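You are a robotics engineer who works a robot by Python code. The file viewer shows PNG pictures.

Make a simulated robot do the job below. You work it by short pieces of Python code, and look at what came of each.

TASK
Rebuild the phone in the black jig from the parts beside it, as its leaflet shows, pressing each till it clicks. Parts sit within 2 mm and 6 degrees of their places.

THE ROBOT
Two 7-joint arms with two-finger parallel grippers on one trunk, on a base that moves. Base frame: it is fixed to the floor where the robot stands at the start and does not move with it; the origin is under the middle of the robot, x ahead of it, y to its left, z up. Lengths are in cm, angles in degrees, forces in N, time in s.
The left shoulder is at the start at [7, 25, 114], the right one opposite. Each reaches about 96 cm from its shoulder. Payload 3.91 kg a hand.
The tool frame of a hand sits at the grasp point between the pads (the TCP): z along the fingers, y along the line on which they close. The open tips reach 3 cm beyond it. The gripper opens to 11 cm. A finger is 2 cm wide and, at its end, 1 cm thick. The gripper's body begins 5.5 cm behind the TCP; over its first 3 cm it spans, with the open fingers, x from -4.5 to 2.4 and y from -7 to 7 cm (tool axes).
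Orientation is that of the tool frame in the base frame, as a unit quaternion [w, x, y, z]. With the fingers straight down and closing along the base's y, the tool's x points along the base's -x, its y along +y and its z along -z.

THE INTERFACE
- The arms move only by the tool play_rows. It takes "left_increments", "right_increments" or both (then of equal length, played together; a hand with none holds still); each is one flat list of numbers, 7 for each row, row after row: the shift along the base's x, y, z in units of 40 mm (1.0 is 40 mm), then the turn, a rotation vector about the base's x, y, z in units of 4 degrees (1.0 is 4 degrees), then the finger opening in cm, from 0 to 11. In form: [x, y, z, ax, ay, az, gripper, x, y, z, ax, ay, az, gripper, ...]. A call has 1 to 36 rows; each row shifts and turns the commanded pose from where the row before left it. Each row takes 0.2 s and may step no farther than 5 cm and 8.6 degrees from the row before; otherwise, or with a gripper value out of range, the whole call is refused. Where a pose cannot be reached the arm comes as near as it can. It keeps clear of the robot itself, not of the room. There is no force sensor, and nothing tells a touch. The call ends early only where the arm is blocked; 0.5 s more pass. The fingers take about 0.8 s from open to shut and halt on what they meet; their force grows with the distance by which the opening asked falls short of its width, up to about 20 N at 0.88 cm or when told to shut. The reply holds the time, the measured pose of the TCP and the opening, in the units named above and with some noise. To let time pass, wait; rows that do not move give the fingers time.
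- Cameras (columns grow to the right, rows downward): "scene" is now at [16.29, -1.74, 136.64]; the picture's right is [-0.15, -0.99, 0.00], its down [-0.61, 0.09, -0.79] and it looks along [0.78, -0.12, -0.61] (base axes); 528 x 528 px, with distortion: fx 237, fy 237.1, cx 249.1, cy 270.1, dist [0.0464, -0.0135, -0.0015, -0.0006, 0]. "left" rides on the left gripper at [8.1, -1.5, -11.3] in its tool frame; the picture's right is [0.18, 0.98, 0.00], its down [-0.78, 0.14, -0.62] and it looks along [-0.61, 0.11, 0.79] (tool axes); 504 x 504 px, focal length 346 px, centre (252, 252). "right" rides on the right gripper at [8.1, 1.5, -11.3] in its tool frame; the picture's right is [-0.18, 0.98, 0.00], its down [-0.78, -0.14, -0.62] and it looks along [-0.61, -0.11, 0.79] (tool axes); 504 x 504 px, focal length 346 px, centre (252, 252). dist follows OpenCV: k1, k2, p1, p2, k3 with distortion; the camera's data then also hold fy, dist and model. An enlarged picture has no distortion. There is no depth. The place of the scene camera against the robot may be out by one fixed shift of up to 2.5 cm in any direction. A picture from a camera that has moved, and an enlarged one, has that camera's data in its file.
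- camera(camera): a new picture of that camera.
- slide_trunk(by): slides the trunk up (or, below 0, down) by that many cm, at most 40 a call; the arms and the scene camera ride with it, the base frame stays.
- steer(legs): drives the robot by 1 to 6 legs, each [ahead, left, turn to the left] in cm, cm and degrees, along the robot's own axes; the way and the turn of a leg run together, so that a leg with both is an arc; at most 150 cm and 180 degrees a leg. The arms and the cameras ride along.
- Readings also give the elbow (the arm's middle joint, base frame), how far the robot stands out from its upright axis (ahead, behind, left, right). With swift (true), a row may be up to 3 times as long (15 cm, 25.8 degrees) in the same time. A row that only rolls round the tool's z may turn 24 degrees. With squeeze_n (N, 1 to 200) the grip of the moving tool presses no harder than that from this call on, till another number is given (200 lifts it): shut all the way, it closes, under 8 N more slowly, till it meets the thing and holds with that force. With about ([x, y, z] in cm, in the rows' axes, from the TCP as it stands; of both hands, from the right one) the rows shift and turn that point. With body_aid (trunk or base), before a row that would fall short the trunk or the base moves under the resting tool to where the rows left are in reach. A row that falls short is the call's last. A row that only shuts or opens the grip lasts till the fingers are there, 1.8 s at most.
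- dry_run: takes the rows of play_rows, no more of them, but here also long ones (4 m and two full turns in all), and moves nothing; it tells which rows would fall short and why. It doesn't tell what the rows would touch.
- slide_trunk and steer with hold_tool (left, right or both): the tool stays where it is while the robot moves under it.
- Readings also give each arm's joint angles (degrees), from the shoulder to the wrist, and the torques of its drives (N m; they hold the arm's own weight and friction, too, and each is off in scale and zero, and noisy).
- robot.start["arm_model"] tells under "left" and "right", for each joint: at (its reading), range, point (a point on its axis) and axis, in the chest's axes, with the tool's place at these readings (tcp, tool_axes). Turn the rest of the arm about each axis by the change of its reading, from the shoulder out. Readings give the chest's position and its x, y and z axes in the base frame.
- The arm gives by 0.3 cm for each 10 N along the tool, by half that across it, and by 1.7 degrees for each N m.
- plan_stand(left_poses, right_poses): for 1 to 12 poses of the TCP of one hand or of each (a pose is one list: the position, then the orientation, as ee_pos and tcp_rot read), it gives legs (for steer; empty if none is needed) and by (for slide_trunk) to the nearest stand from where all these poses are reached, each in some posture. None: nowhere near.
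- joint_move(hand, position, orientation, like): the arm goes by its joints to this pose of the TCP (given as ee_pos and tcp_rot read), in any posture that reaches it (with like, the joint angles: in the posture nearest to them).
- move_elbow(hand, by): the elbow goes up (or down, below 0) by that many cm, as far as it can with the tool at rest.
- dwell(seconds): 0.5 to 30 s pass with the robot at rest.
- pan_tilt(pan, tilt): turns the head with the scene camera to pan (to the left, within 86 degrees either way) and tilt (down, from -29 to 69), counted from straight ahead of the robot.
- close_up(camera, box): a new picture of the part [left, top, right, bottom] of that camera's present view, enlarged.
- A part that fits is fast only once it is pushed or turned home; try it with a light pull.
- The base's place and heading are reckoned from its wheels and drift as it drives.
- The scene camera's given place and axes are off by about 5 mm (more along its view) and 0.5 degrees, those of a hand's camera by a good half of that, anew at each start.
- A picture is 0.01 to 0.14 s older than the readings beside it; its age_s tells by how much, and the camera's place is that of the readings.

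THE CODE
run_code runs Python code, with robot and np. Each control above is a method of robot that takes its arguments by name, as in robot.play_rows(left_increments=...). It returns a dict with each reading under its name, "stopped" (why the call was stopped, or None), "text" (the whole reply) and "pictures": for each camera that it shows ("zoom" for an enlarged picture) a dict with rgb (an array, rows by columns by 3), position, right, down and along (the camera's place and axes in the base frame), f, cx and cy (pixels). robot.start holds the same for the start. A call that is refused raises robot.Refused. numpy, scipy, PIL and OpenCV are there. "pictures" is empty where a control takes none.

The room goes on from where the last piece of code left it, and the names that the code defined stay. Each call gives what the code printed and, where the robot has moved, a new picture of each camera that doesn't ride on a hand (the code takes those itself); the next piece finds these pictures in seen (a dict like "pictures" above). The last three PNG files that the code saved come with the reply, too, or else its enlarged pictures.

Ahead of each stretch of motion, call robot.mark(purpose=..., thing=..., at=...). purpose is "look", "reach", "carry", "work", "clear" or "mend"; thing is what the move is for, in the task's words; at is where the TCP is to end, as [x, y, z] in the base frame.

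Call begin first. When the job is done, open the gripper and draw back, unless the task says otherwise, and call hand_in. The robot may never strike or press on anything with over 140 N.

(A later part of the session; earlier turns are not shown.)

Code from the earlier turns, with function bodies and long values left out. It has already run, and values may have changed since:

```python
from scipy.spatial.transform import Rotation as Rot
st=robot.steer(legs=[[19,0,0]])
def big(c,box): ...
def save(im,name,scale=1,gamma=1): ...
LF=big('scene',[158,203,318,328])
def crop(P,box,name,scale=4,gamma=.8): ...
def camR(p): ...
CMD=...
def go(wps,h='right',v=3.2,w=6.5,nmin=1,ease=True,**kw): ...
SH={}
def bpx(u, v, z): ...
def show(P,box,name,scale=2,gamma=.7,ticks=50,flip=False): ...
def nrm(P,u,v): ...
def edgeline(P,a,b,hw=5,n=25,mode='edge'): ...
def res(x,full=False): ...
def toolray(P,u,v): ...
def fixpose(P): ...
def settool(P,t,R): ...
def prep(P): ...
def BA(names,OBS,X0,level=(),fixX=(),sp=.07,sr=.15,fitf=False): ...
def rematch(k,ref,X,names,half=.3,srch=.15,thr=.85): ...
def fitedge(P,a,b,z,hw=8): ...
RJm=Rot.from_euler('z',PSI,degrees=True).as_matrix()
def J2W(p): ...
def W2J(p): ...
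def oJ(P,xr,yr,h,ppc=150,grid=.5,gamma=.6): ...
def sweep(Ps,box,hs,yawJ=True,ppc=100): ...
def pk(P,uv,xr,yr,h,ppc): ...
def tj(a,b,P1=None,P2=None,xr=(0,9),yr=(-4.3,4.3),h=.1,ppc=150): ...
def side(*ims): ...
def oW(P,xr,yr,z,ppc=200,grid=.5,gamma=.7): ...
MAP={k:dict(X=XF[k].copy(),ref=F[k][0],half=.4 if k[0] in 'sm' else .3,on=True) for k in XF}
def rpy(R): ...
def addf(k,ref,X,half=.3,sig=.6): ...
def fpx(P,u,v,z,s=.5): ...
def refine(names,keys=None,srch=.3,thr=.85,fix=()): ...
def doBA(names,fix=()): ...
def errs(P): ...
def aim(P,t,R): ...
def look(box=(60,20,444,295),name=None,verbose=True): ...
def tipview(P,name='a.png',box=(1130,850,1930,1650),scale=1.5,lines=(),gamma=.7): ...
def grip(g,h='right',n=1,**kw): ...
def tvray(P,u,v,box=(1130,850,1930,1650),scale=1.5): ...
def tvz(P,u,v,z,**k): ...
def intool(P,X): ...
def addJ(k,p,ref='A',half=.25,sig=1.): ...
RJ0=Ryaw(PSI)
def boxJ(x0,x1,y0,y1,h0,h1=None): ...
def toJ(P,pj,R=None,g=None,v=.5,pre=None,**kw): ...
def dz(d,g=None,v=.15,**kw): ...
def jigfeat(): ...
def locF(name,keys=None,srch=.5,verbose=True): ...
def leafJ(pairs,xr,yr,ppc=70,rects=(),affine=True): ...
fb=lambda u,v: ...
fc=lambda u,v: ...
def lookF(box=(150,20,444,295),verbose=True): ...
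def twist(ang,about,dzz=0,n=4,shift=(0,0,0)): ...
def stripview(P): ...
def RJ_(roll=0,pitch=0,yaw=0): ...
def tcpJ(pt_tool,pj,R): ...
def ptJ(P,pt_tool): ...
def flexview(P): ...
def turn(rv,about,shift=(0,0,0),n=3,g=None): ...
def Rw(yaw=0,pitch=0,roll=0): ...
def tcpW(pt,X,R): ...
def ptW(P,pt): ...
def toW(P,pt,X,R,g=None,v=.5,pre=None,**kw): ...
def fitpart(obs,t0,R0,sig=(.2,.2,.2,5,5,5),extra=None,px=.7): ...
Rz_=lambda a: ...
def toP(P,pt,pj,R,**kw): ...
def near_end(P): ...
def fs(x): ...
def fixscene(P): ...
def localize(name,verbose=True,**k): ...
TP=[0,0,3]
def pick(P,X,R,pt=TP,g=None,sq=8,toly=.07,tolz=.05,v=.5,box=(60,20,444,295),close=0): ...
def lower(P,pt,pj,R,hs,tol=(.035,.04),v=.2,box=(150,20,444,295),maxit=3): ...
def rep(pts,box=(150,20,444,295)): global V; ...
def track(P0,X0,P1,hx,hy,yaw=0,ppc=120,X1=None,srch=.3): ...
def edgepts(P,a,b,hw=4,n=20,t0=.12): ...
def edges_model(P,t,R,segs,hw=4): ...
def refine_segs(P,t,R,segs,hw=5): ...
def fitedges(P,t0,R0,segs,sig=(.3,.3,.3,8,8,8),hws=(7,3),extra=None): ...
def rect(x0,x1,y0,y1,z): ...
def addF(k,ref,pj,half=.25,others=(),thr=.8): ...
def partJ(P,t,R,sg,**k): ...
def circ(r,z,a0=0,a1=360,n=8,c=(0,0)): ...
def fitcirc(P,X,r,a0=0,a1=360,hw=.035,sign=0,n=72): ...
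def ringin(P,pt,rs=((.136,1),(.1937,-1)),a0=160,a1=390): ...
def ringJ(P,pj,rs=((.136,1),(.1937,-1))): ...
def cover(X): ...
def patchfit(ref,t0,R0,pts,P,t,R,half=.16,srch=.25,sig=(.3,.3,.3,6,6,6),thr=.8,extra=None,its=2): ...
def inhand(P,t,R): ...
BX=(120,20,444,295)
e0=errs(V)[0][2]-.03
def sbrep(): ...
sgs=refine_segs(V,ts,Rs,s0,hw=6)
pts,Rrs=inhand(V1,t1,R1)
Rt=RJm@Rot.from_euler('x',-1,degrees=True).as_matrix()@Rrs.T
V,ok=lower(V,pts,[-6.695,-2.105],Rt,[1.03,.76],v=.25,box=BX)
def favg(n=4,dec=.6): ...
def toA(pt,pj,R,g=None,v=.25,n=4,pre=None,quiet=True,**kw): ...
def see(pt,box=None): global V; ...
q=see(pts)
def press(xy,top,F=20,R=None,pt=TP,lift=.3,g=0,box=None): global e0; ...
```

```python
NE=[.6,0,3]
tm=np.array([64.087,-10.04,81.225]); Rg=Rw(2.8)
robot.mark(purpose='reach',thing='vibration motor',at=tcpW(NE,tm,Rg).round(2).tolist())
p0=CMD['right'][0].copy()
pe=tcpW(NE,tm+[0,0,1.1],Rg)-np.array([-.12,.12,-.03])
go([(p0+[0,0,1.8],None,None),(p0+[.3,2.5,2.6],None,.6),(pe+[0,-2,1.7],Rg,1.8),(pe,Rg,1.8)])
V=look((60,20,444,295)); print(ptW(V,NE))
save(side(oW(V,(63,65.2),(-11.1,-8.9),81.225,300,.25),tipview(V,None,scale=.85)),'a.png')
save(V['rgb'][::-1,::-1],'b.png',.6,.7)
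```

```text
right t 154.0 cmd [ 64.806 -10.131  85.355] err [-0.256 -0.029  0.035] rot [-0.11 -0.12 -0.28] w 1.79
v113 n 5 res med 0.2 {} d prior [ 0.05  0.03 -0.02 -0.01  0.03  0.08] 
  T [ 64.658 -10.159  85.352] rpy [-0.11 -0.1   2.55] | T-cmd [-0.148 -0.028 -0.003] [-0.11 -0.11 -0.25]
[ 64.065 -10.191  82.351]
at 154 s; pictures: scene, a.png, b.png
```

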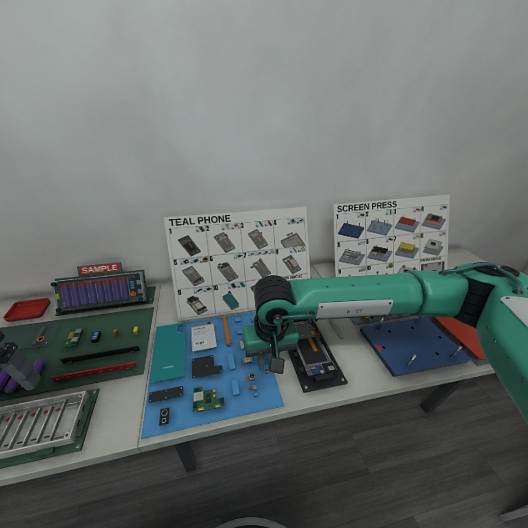

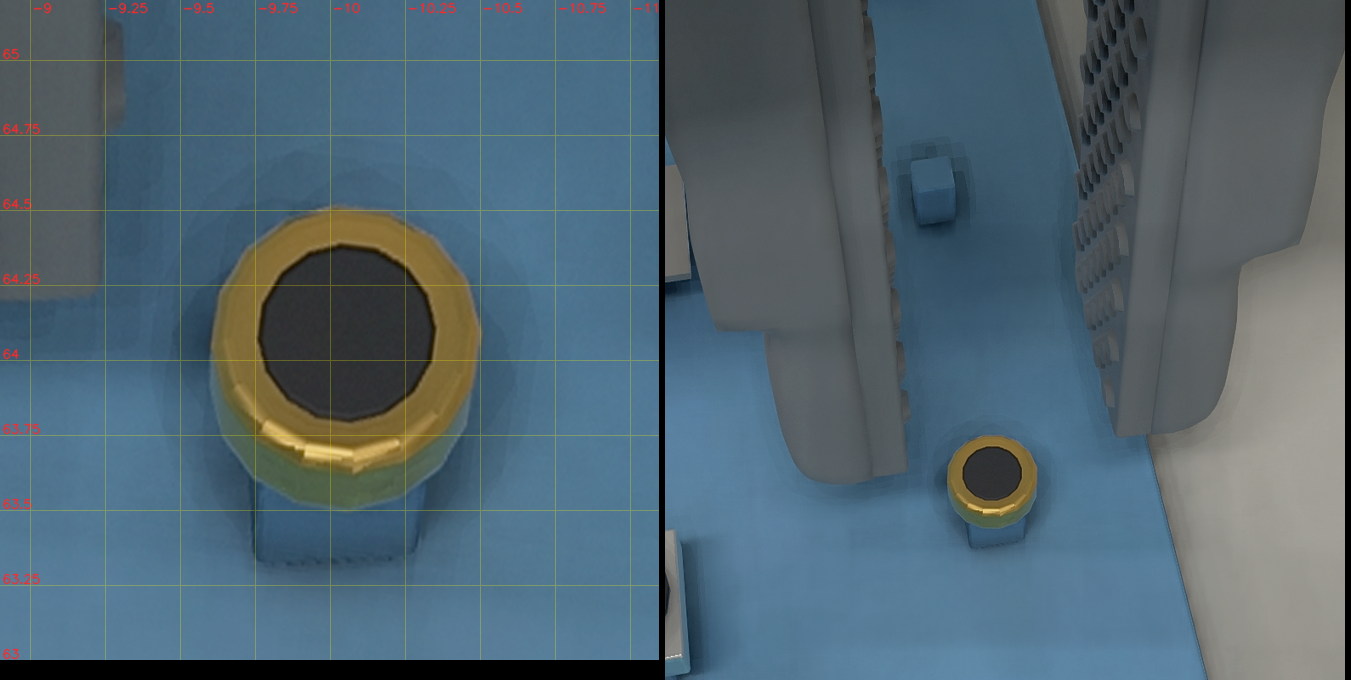

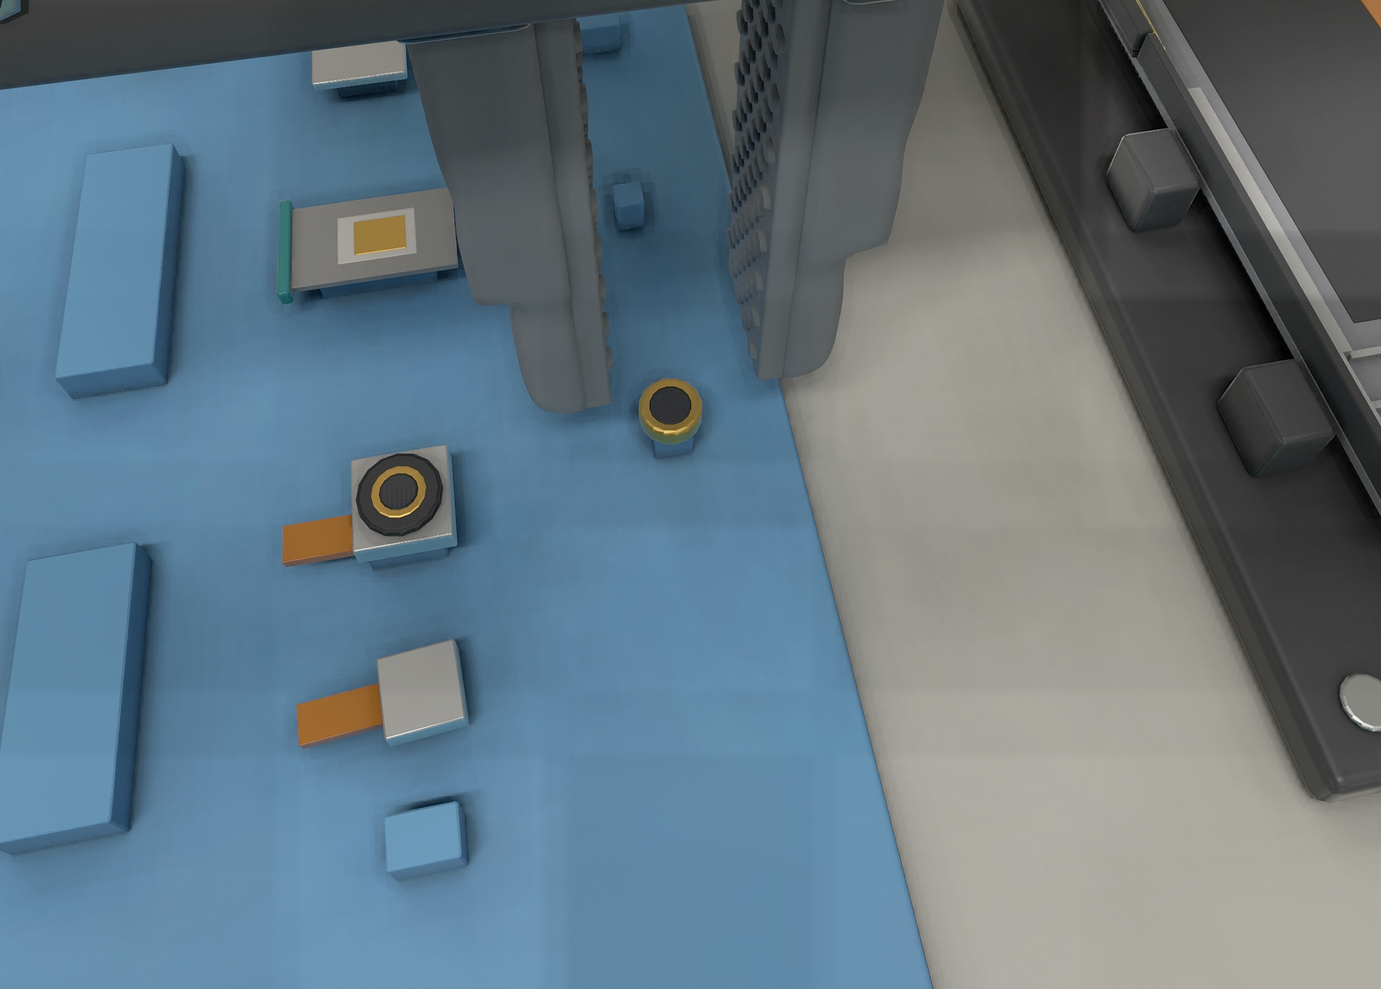

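```python
Xm,rm,_=fitcirc(V,[64.09,-10.055,81.225],.293,sign=1); print(Xm,rm,_)
e,Re=errs(V); e=.6*e+.4*np.array([-.12,.1,-.03])
go([(tcpW(NE,Xm+[0,0,-.03],Rg)-e,Rg,None)],v=.4,quiet=True); V0=look((60,20,444,295)); d=ptW(V0,NE)-Xm; print(d)
print(fitcirc(V0,Xm,rm,sign=1))
if abs(d[1])<.08 and -.08<d[2]<.02:
    MAP['motor']['on']=False
    grip(0,squeeze_n=12); V1=look((60,20,444,295))
    save(side(tipview(V0,None,scale=1),tipview(V1,None,scale=1)),'a.png')
else: tipview(V0,'a.png',scale=1)
```

```text
[ 64.089 -10.056  81.225] 0.29517352516380657 0.0015257236136981915
v114 n 5 res med 0.2 {} d prior [-0.05  0.01 -0.04  0.   -0.    0.08] 
  T [ 64.718 -10.017  84.192] rpy [-0.12 -0.05  2.53] | T-cmd [-0.107  0.032 -0.017] [-0.11 -0.05 -0.27]
[ 0.033  0.006 -0.034]
(array([ 64.091, -10.056,  81.225]), np.float64(0.2951660589654537), np.float64(0.0014612887922793275))
right t 156.2 cmd [ 64.825 -10.05   84.209] err [-0.175 -0.09   0.071] rot [-0.23  0.11 -0.39] w 0.81
v115 n 4 res med 0.2 {} d prior [-0.07  0.01 -0.05 -0.    0.02  0.07] 
  T [ 64.67  -10.055  84.247] rpy [-0.17  0.1   2.52] | T-cmd [-0.155 -0.006  0.038] [-0.17  0.09 -0.28]
at 156 s; pictures: scene, a.png
```

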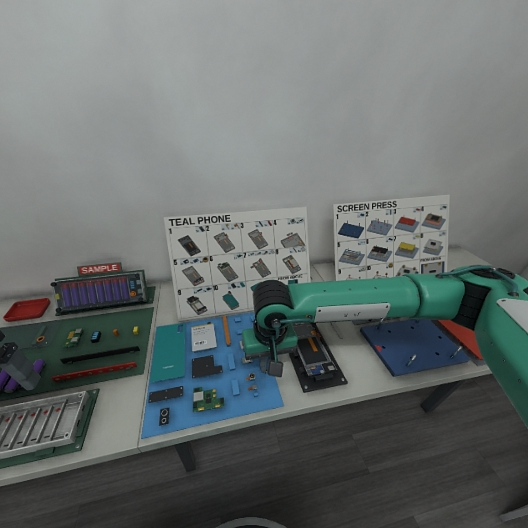

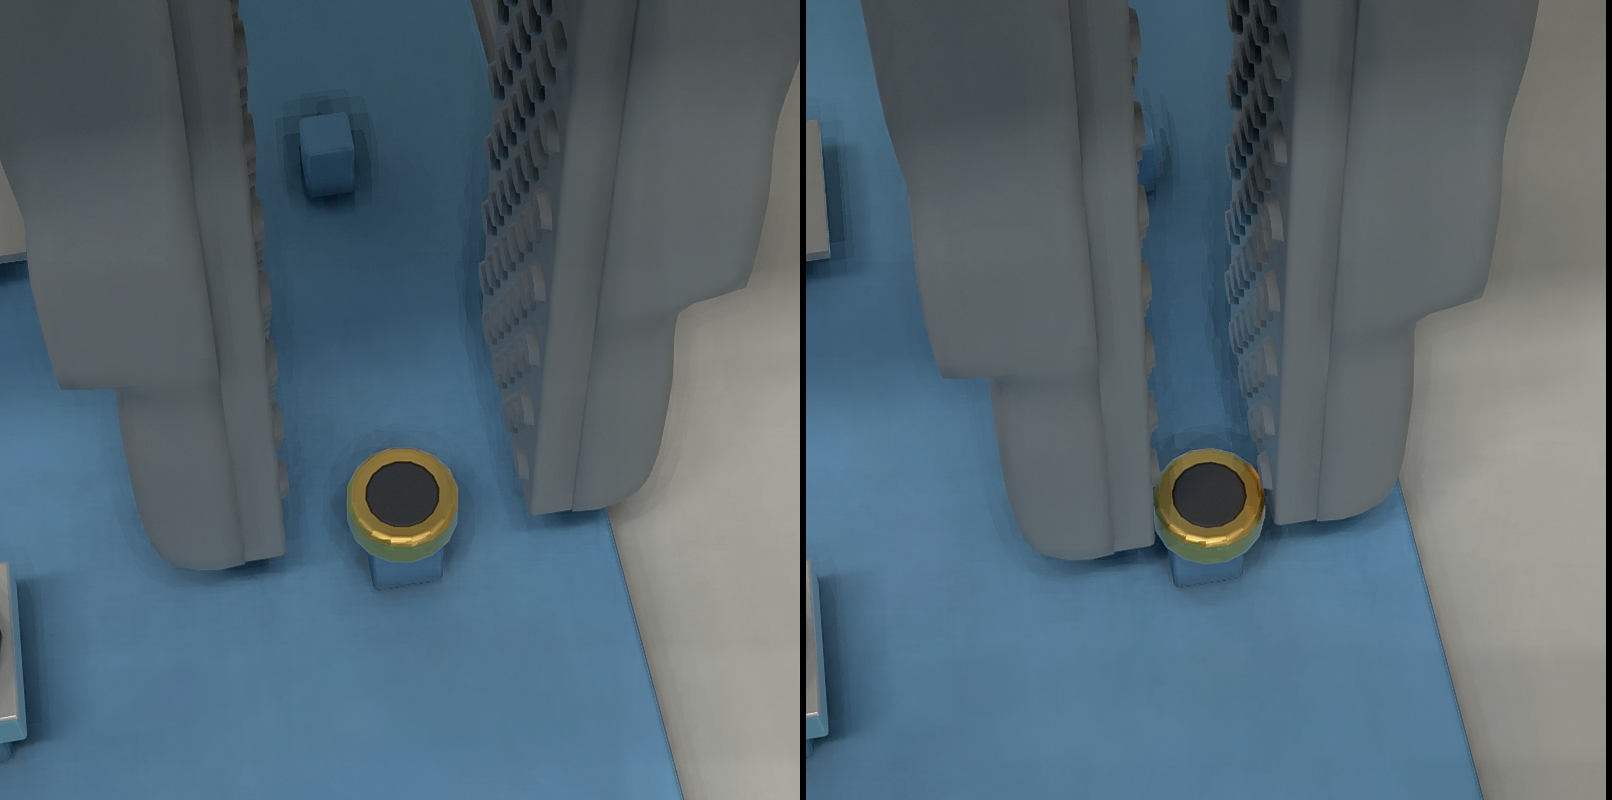

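```python
def ringpt(P,pt,r,**k):
    b=fitcirc(P,ptW(P,pt),r,**k); c=np.array(P['position']); Xn=c+(b[0]-c)*r/b[1]; print('ring',intool(P,b[0]),intool(P,Xn),round(b[2],4)); return intool(P,Xn)
ptm=ringpt(V1,[.635,0,2.97],rm,sign=1)
robot.mark(purpose='carry',thing='vibration motor',at=J2W(tcpJ(ptm,[-6.7,3.0,.73],RJ0)).round(2).tolist())
p0=CMD['right'][0].copy()
pe=J2W(tcpJ(ptm,[-6.69,2.97,1.3],RJ0))-np.array([-.11,.02,0])
go([(p0+[0,0,1.5],None,None),(p0+[-.3,-2,2.8],None,None),(pe+[.2,1.4,1.1],RJ0,None),(pe,RJ0,None)],quiet=True)
q=see(ptm,(60,20,444,295)); ringpt(V,ptm,rm,sign=1)
partJ(V,J2W([-6.7,-2.13,.44]),RJm,sgs[:4],hws=(10,5,3))
tipview(V,'a.png',box=(700,850,1930,1650),scale=1.3,lines=[(boxJ(-7.15,-6.25,2.55,3.45,0.11),(255,0,0))])
```

```text
ring [ 0.637 -0.011  2.97 ] [ 0.606 -0.016  3.028] 0.0017
t 157.8 [-6.704  2.995  1.254] [ 0.12  0.32 -0.39] e [-0.108  0.034 -0.049]
ring [ 0.605 -0.015  3.028] [ 0.598 -0.016  3.041] 0.0018
edges d [-0.009 -0.01   0.007  0.198  0.308 -0.116] sd [0.01  0.009 0.021 0.161 0.164 0.078] res 0.06
part J [-6.71  -2.14   0.447] [ 0.2  0.3 -0.1]
at 158 s; pictures: scene, a.png
```

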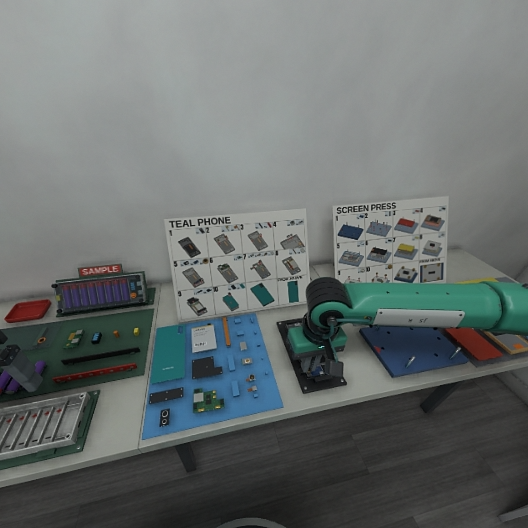

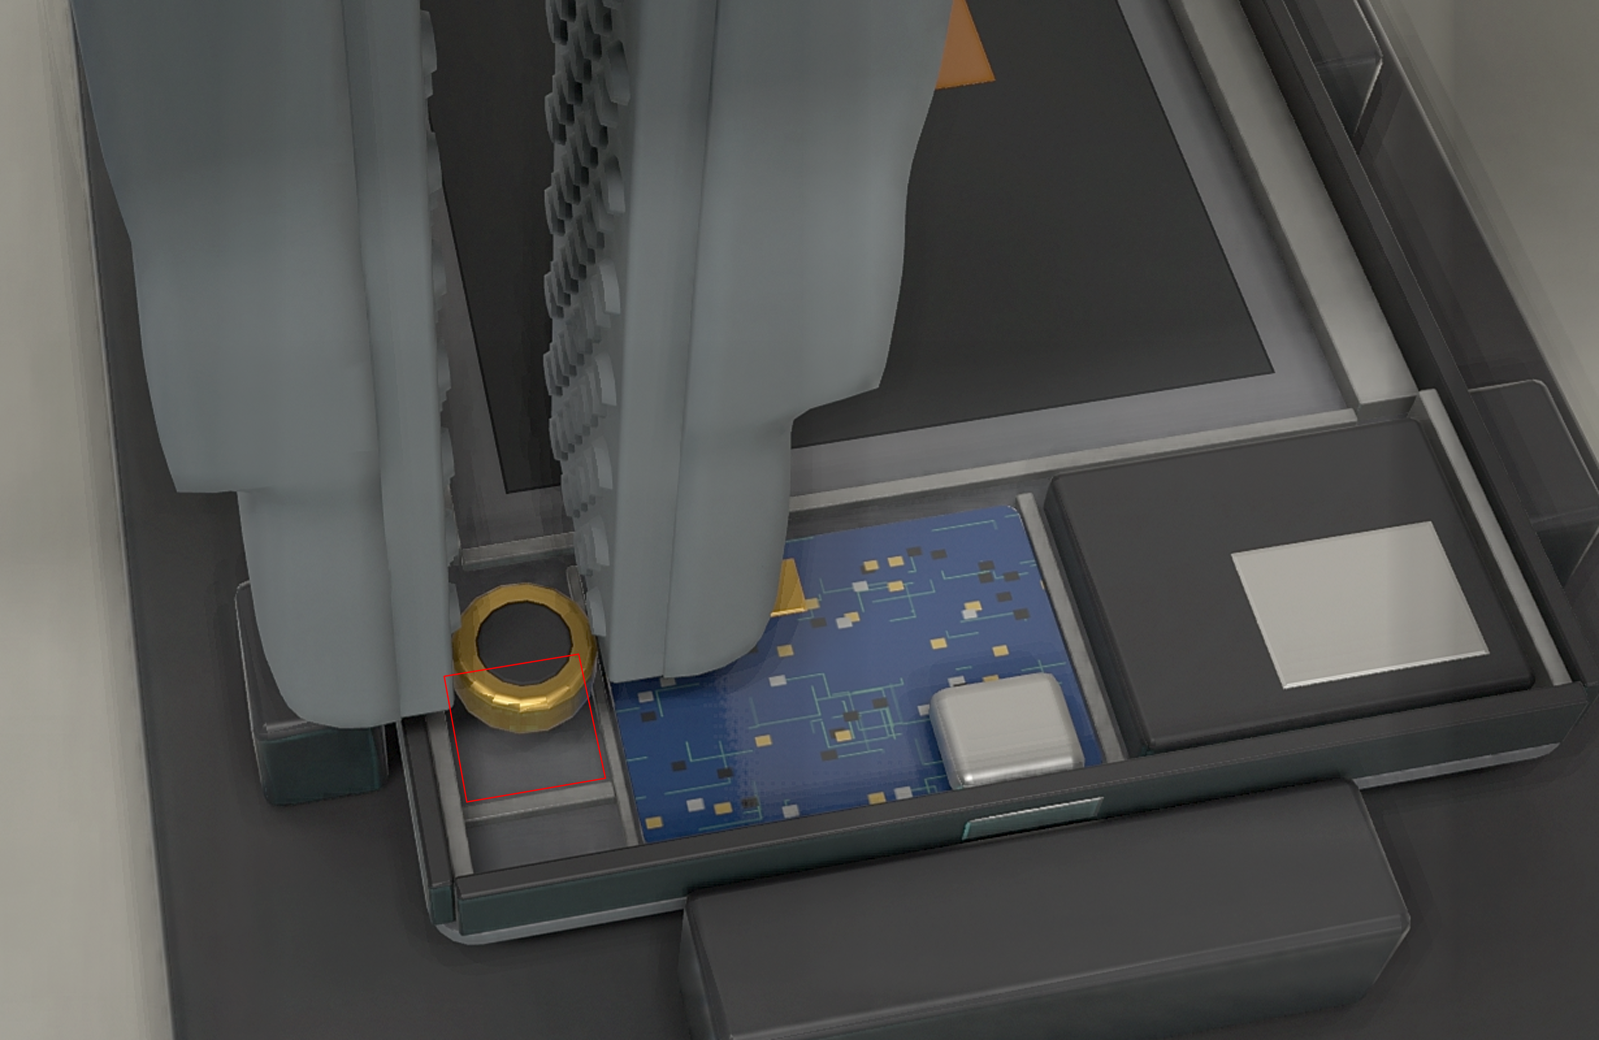

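```python
BW=(60,20,444,295)
ptm=np.array([.61,-.015,3.02])
toA(ptm,[-6.7,2.99,.70],RJ0,v=.3); q=see(ptm,BW)
if abs(q[1]-2.995)<.03 and abs(q[0]+6.7)<.035 and q[2]<.75:
    grip(1.45,squeeze_n=12,quiet=True); see(TP,BW)
tipview(V,'a.png',box=(700,850,1930,1650),scale=1.3,lines=[(boxJ(-7.15,-6.25,2.55,3.45,0.11),(255,0,0))])
```

```text
t 158.8 [-6.619  2.991  0.676] [-0.26 -0.18  0.06] e [-0.038  0.054 -0.072]
at 159 s; pictures: scene, a.png
```

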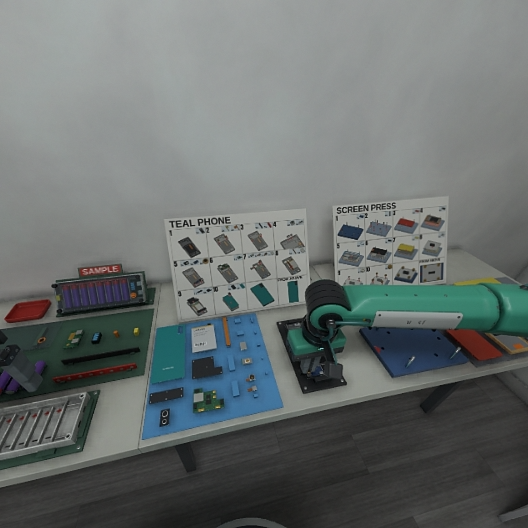

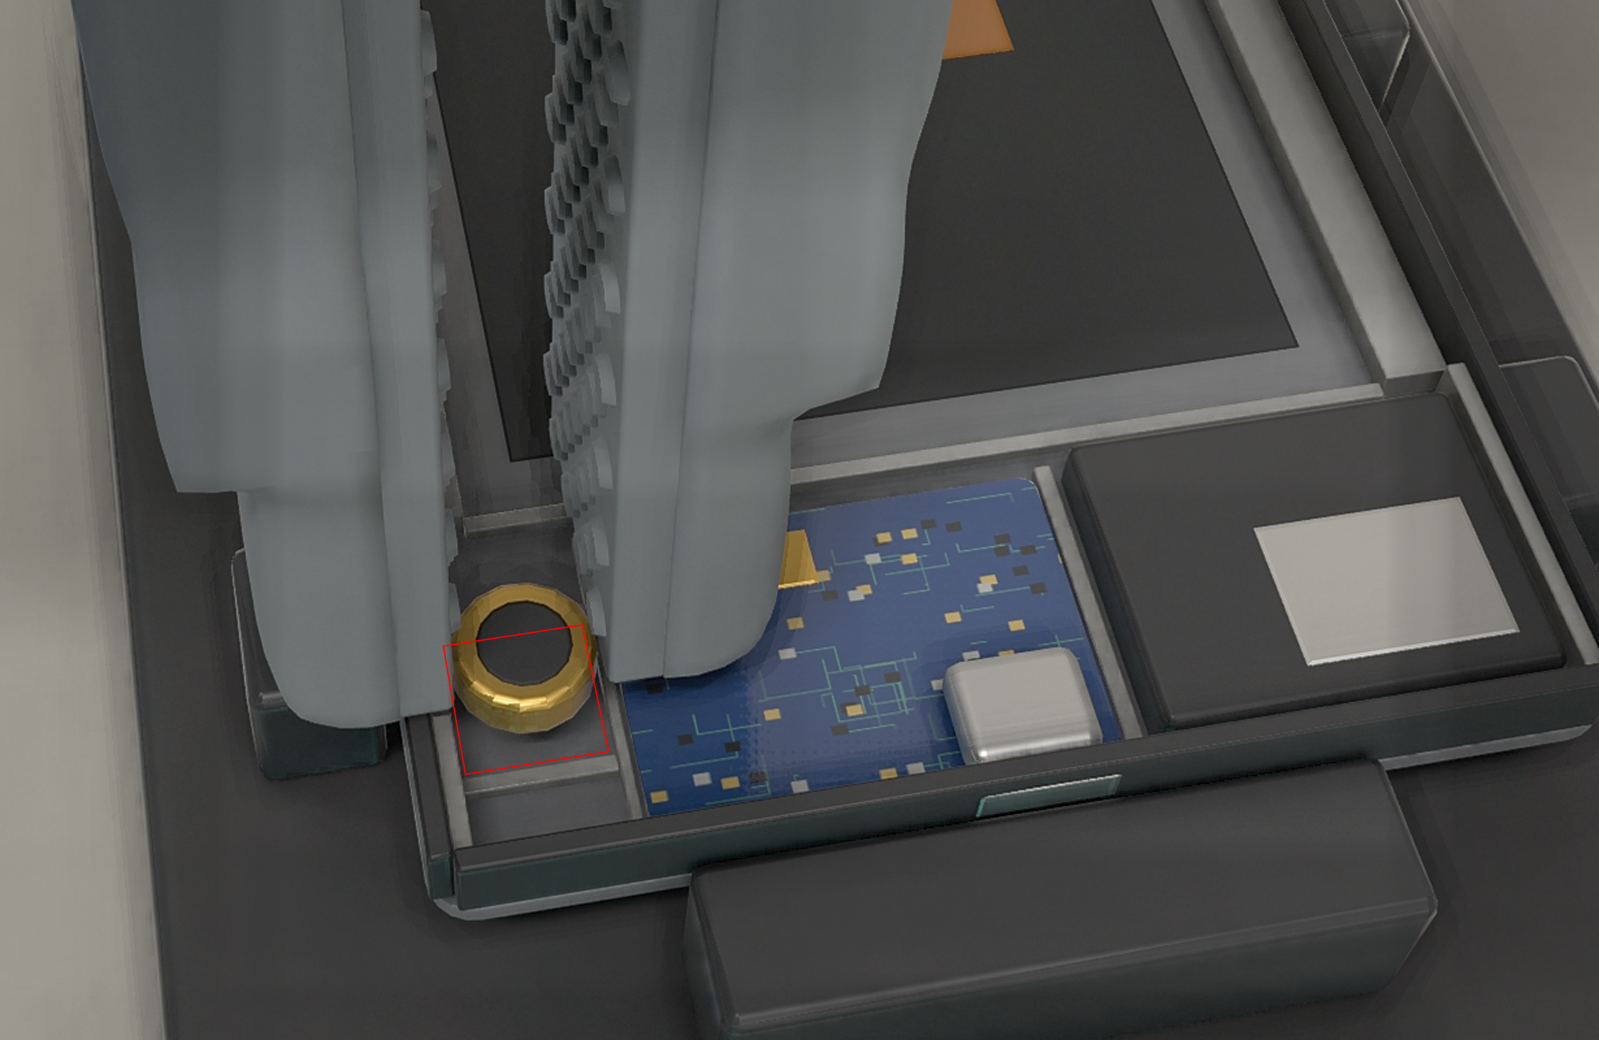

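```python
go([(CMD['right'][0]+RJm@np.array([-.06,0,.03]),None,None)],quiet=True); q=see(ptm,BW)
if abs(q[1]-2.995)<.035 and abs(q[0]+6.695)<.04 and q[2]<.77:
    grip(1.45,squeeze_n=12,quiet=True); see(TP,BW); ringJ(V,[-6.7,3,.47],((rm,1),))
tipview(V,'a.png',box=(700,850,1930,1650),scale=1.3,lines=[(boxJ(-7.15,-6.25,2.55,3.45,0.11),(255,0,0))])
```

```text
t 159.2 [-6.656  2.975  0.735] [-0.1  -0.07  0.11] e [-0.008  0.03  -0.044]
t 159.5 [-6.104  2.956  0.843] [-0.04  0.16  0.15] e [-0.051 -0.009  0.044]
ring [-6.705  2.99   0.47 ] [-6.705  2.99   0.47 ] 0.0014
at 160 s; pictures: scene, a.png
```

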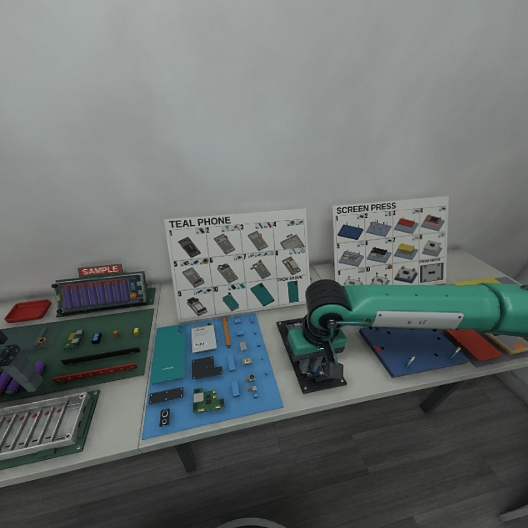

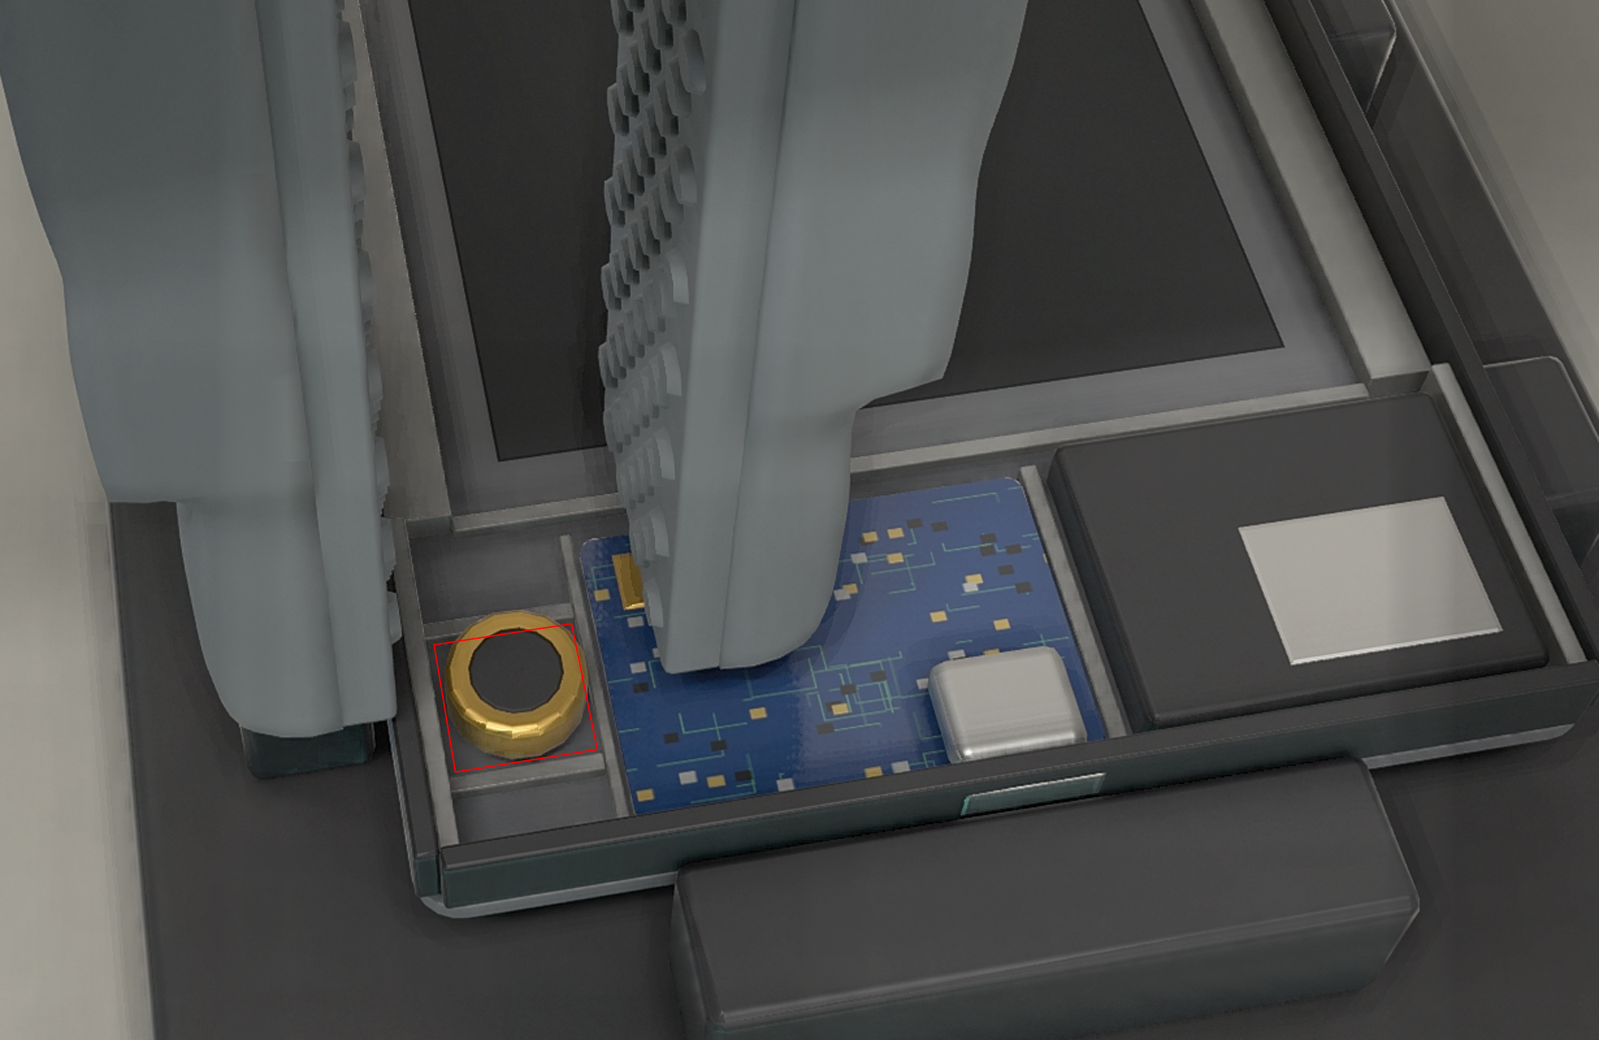

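```python
print(st['right_width'])
w_=st['right_width']
robot.mark(purpose='work',thing='vibration motor',at=J2W([-6.6,3.3+w_/2,3.47]).round(2).tolist())
press([-6.6,3.3+w_/2],.47,21,lift=.28,g=1.45,box=BW)
tipview(V,'a.png',box=(700,850,1930,1650),scale=1.3,lines=[(boxJ(-7.15,-6.25,2.55,3.45,0.11),(255,0,0))])
```

```text
1.5
161.9 F 18.5 [-6.642  4.082  0.509] [ 0.63 -0.01  0.37] [13.47, 2.17, 5.05, 1.04, -0.48, -0.24, -0.06]
at 162 s; pictures: scene, a.png
```

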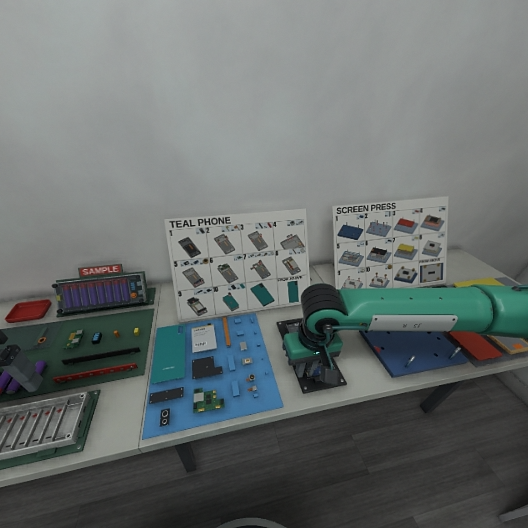

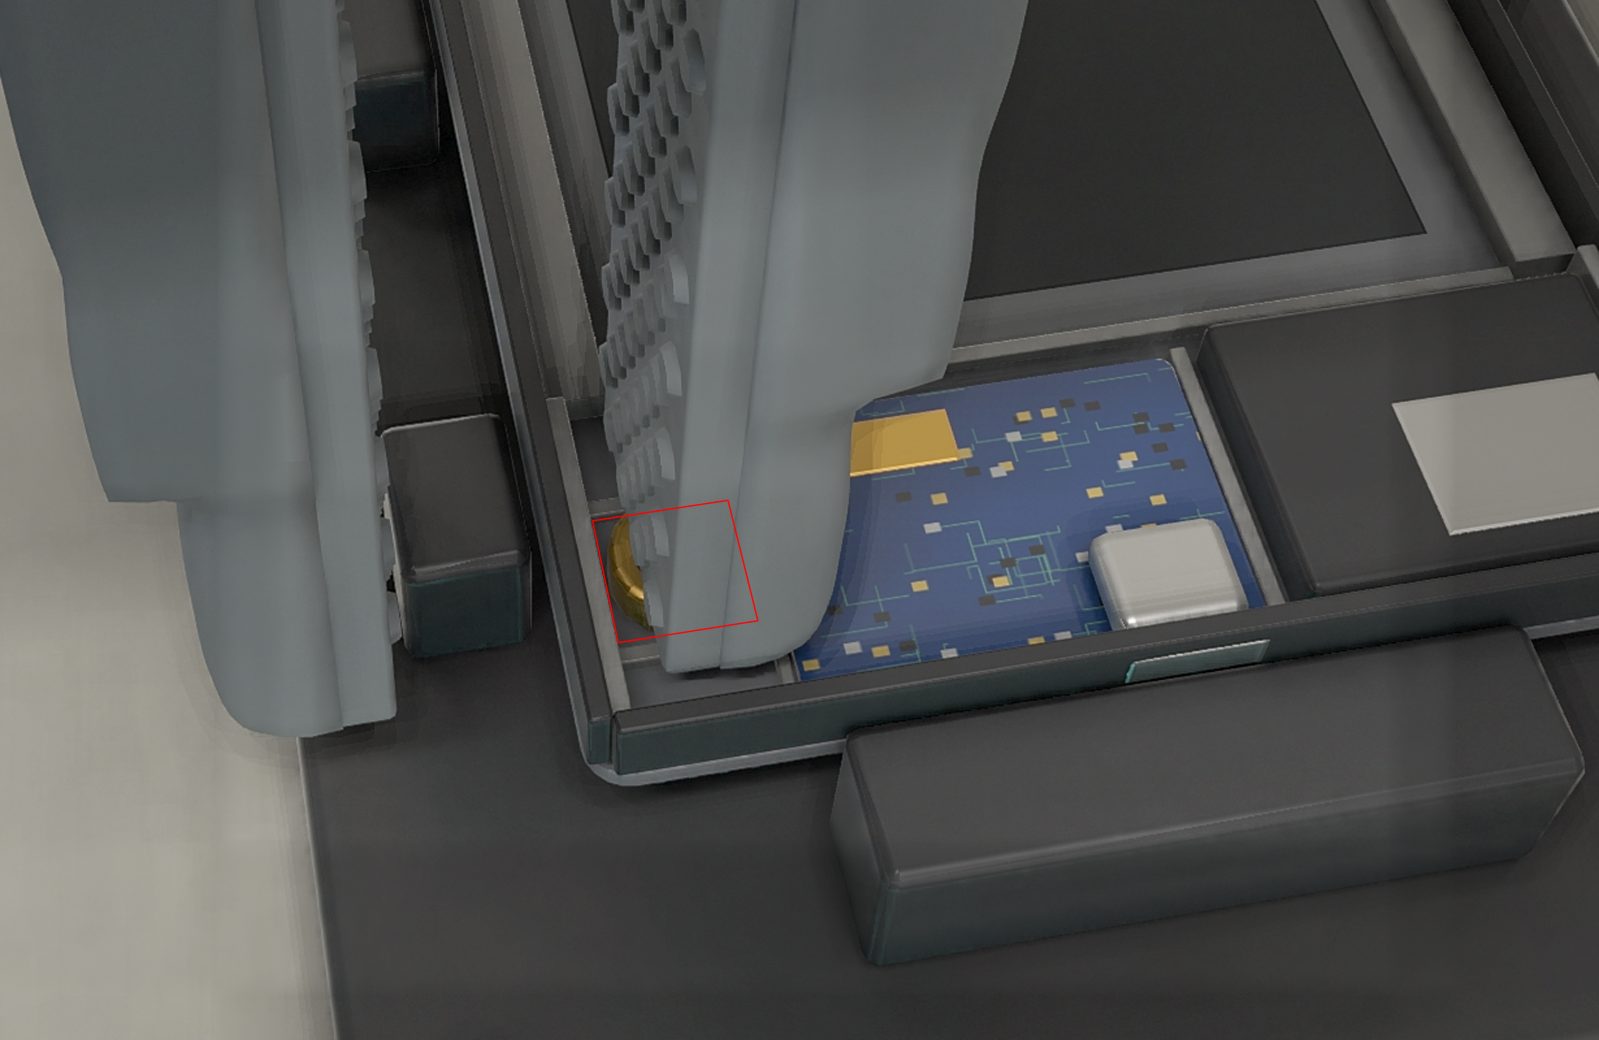

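```python
robot.mark(purpose='clear',thing='vibration motor',at=(CMD['right'][0]+[0,0,2.6]).round(2).tolist())
dz(2.6,g=2.5,v=1.2,quiet=True); see(TP,BW); ringJ(V,[-6.7,3,.36],((rm,1),))
Vbot=V
tipview(V,'a.png',box=(700,650,1930,1450),scale=1.3,lines=[(boxJ(-7.15,-6.25,2.55,3.45,0.11),(255,0,0))])
print(cover(np.array([60,4.3,80.95]))[:10],cover(np.array([60,7.5,80.95]))[:10])
```

```text
t 163.4 [-6.525  4.02   2.616] [0.06 0.39 0.27] e [ 0.055 -0.012  0.052]
ring [-6.688  2.996  0.36 ] [-6.678  2.993  0.339] 0.0014
[('v27', 17.5), ('v28', 17.5), ('v26', 18.2)] []
at 163 s; pictures: scene, a.png
```

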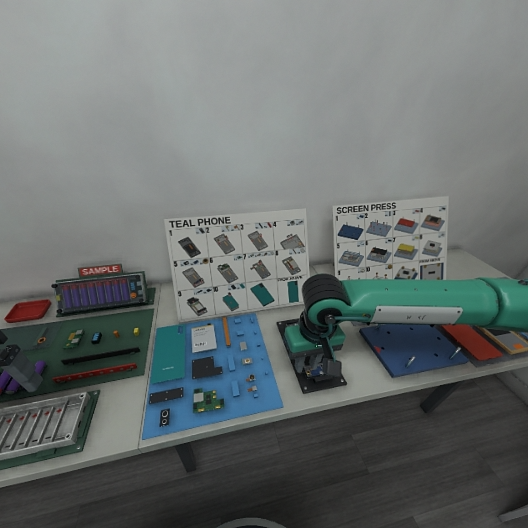

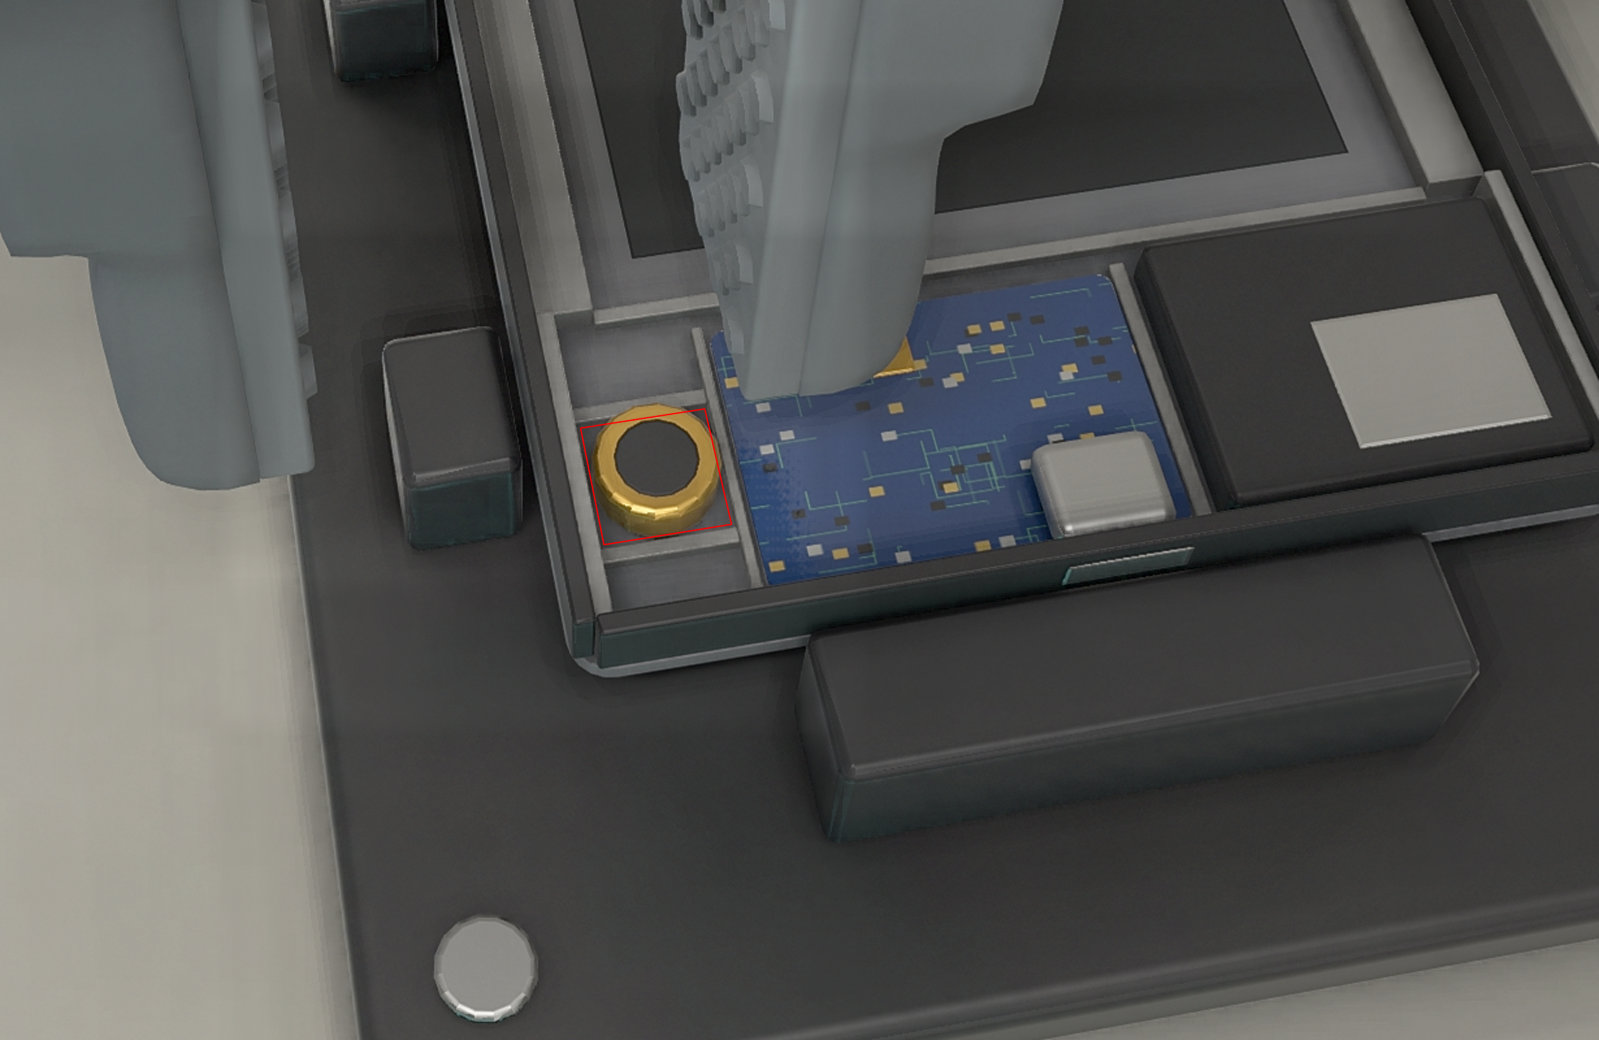

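```python
S=fixscene(big('scene',(140,310,300,440)))
a=oW(S,(55,66),(-2,10),80.95,70,1); b=oW(SH['v26'],(55,66),(-2,10),80.95,70,1)
save(side(a,b),'a.png')
crop(LF,(305,295,735,490),'b.png',4.4)
print(cover(J2W([7.5,-3,0]))[:10])
save(oJ(SH['B'],(2.2,8.6),(-4.2,4.2),0.1,190,.5,.5),'c.png')
```

```text
[('v87', 17.8), ('v88', 17.8), ('v89', 17.8), ('v90', 17.8), ('v91', 17.9), ('v74', 18.1), ('v75', 18.1), ('v76', 18.1), ('v85', 18.1), ('v86', 18.1)]
at 163 s; pictures: a.png, b.png, c.png
```

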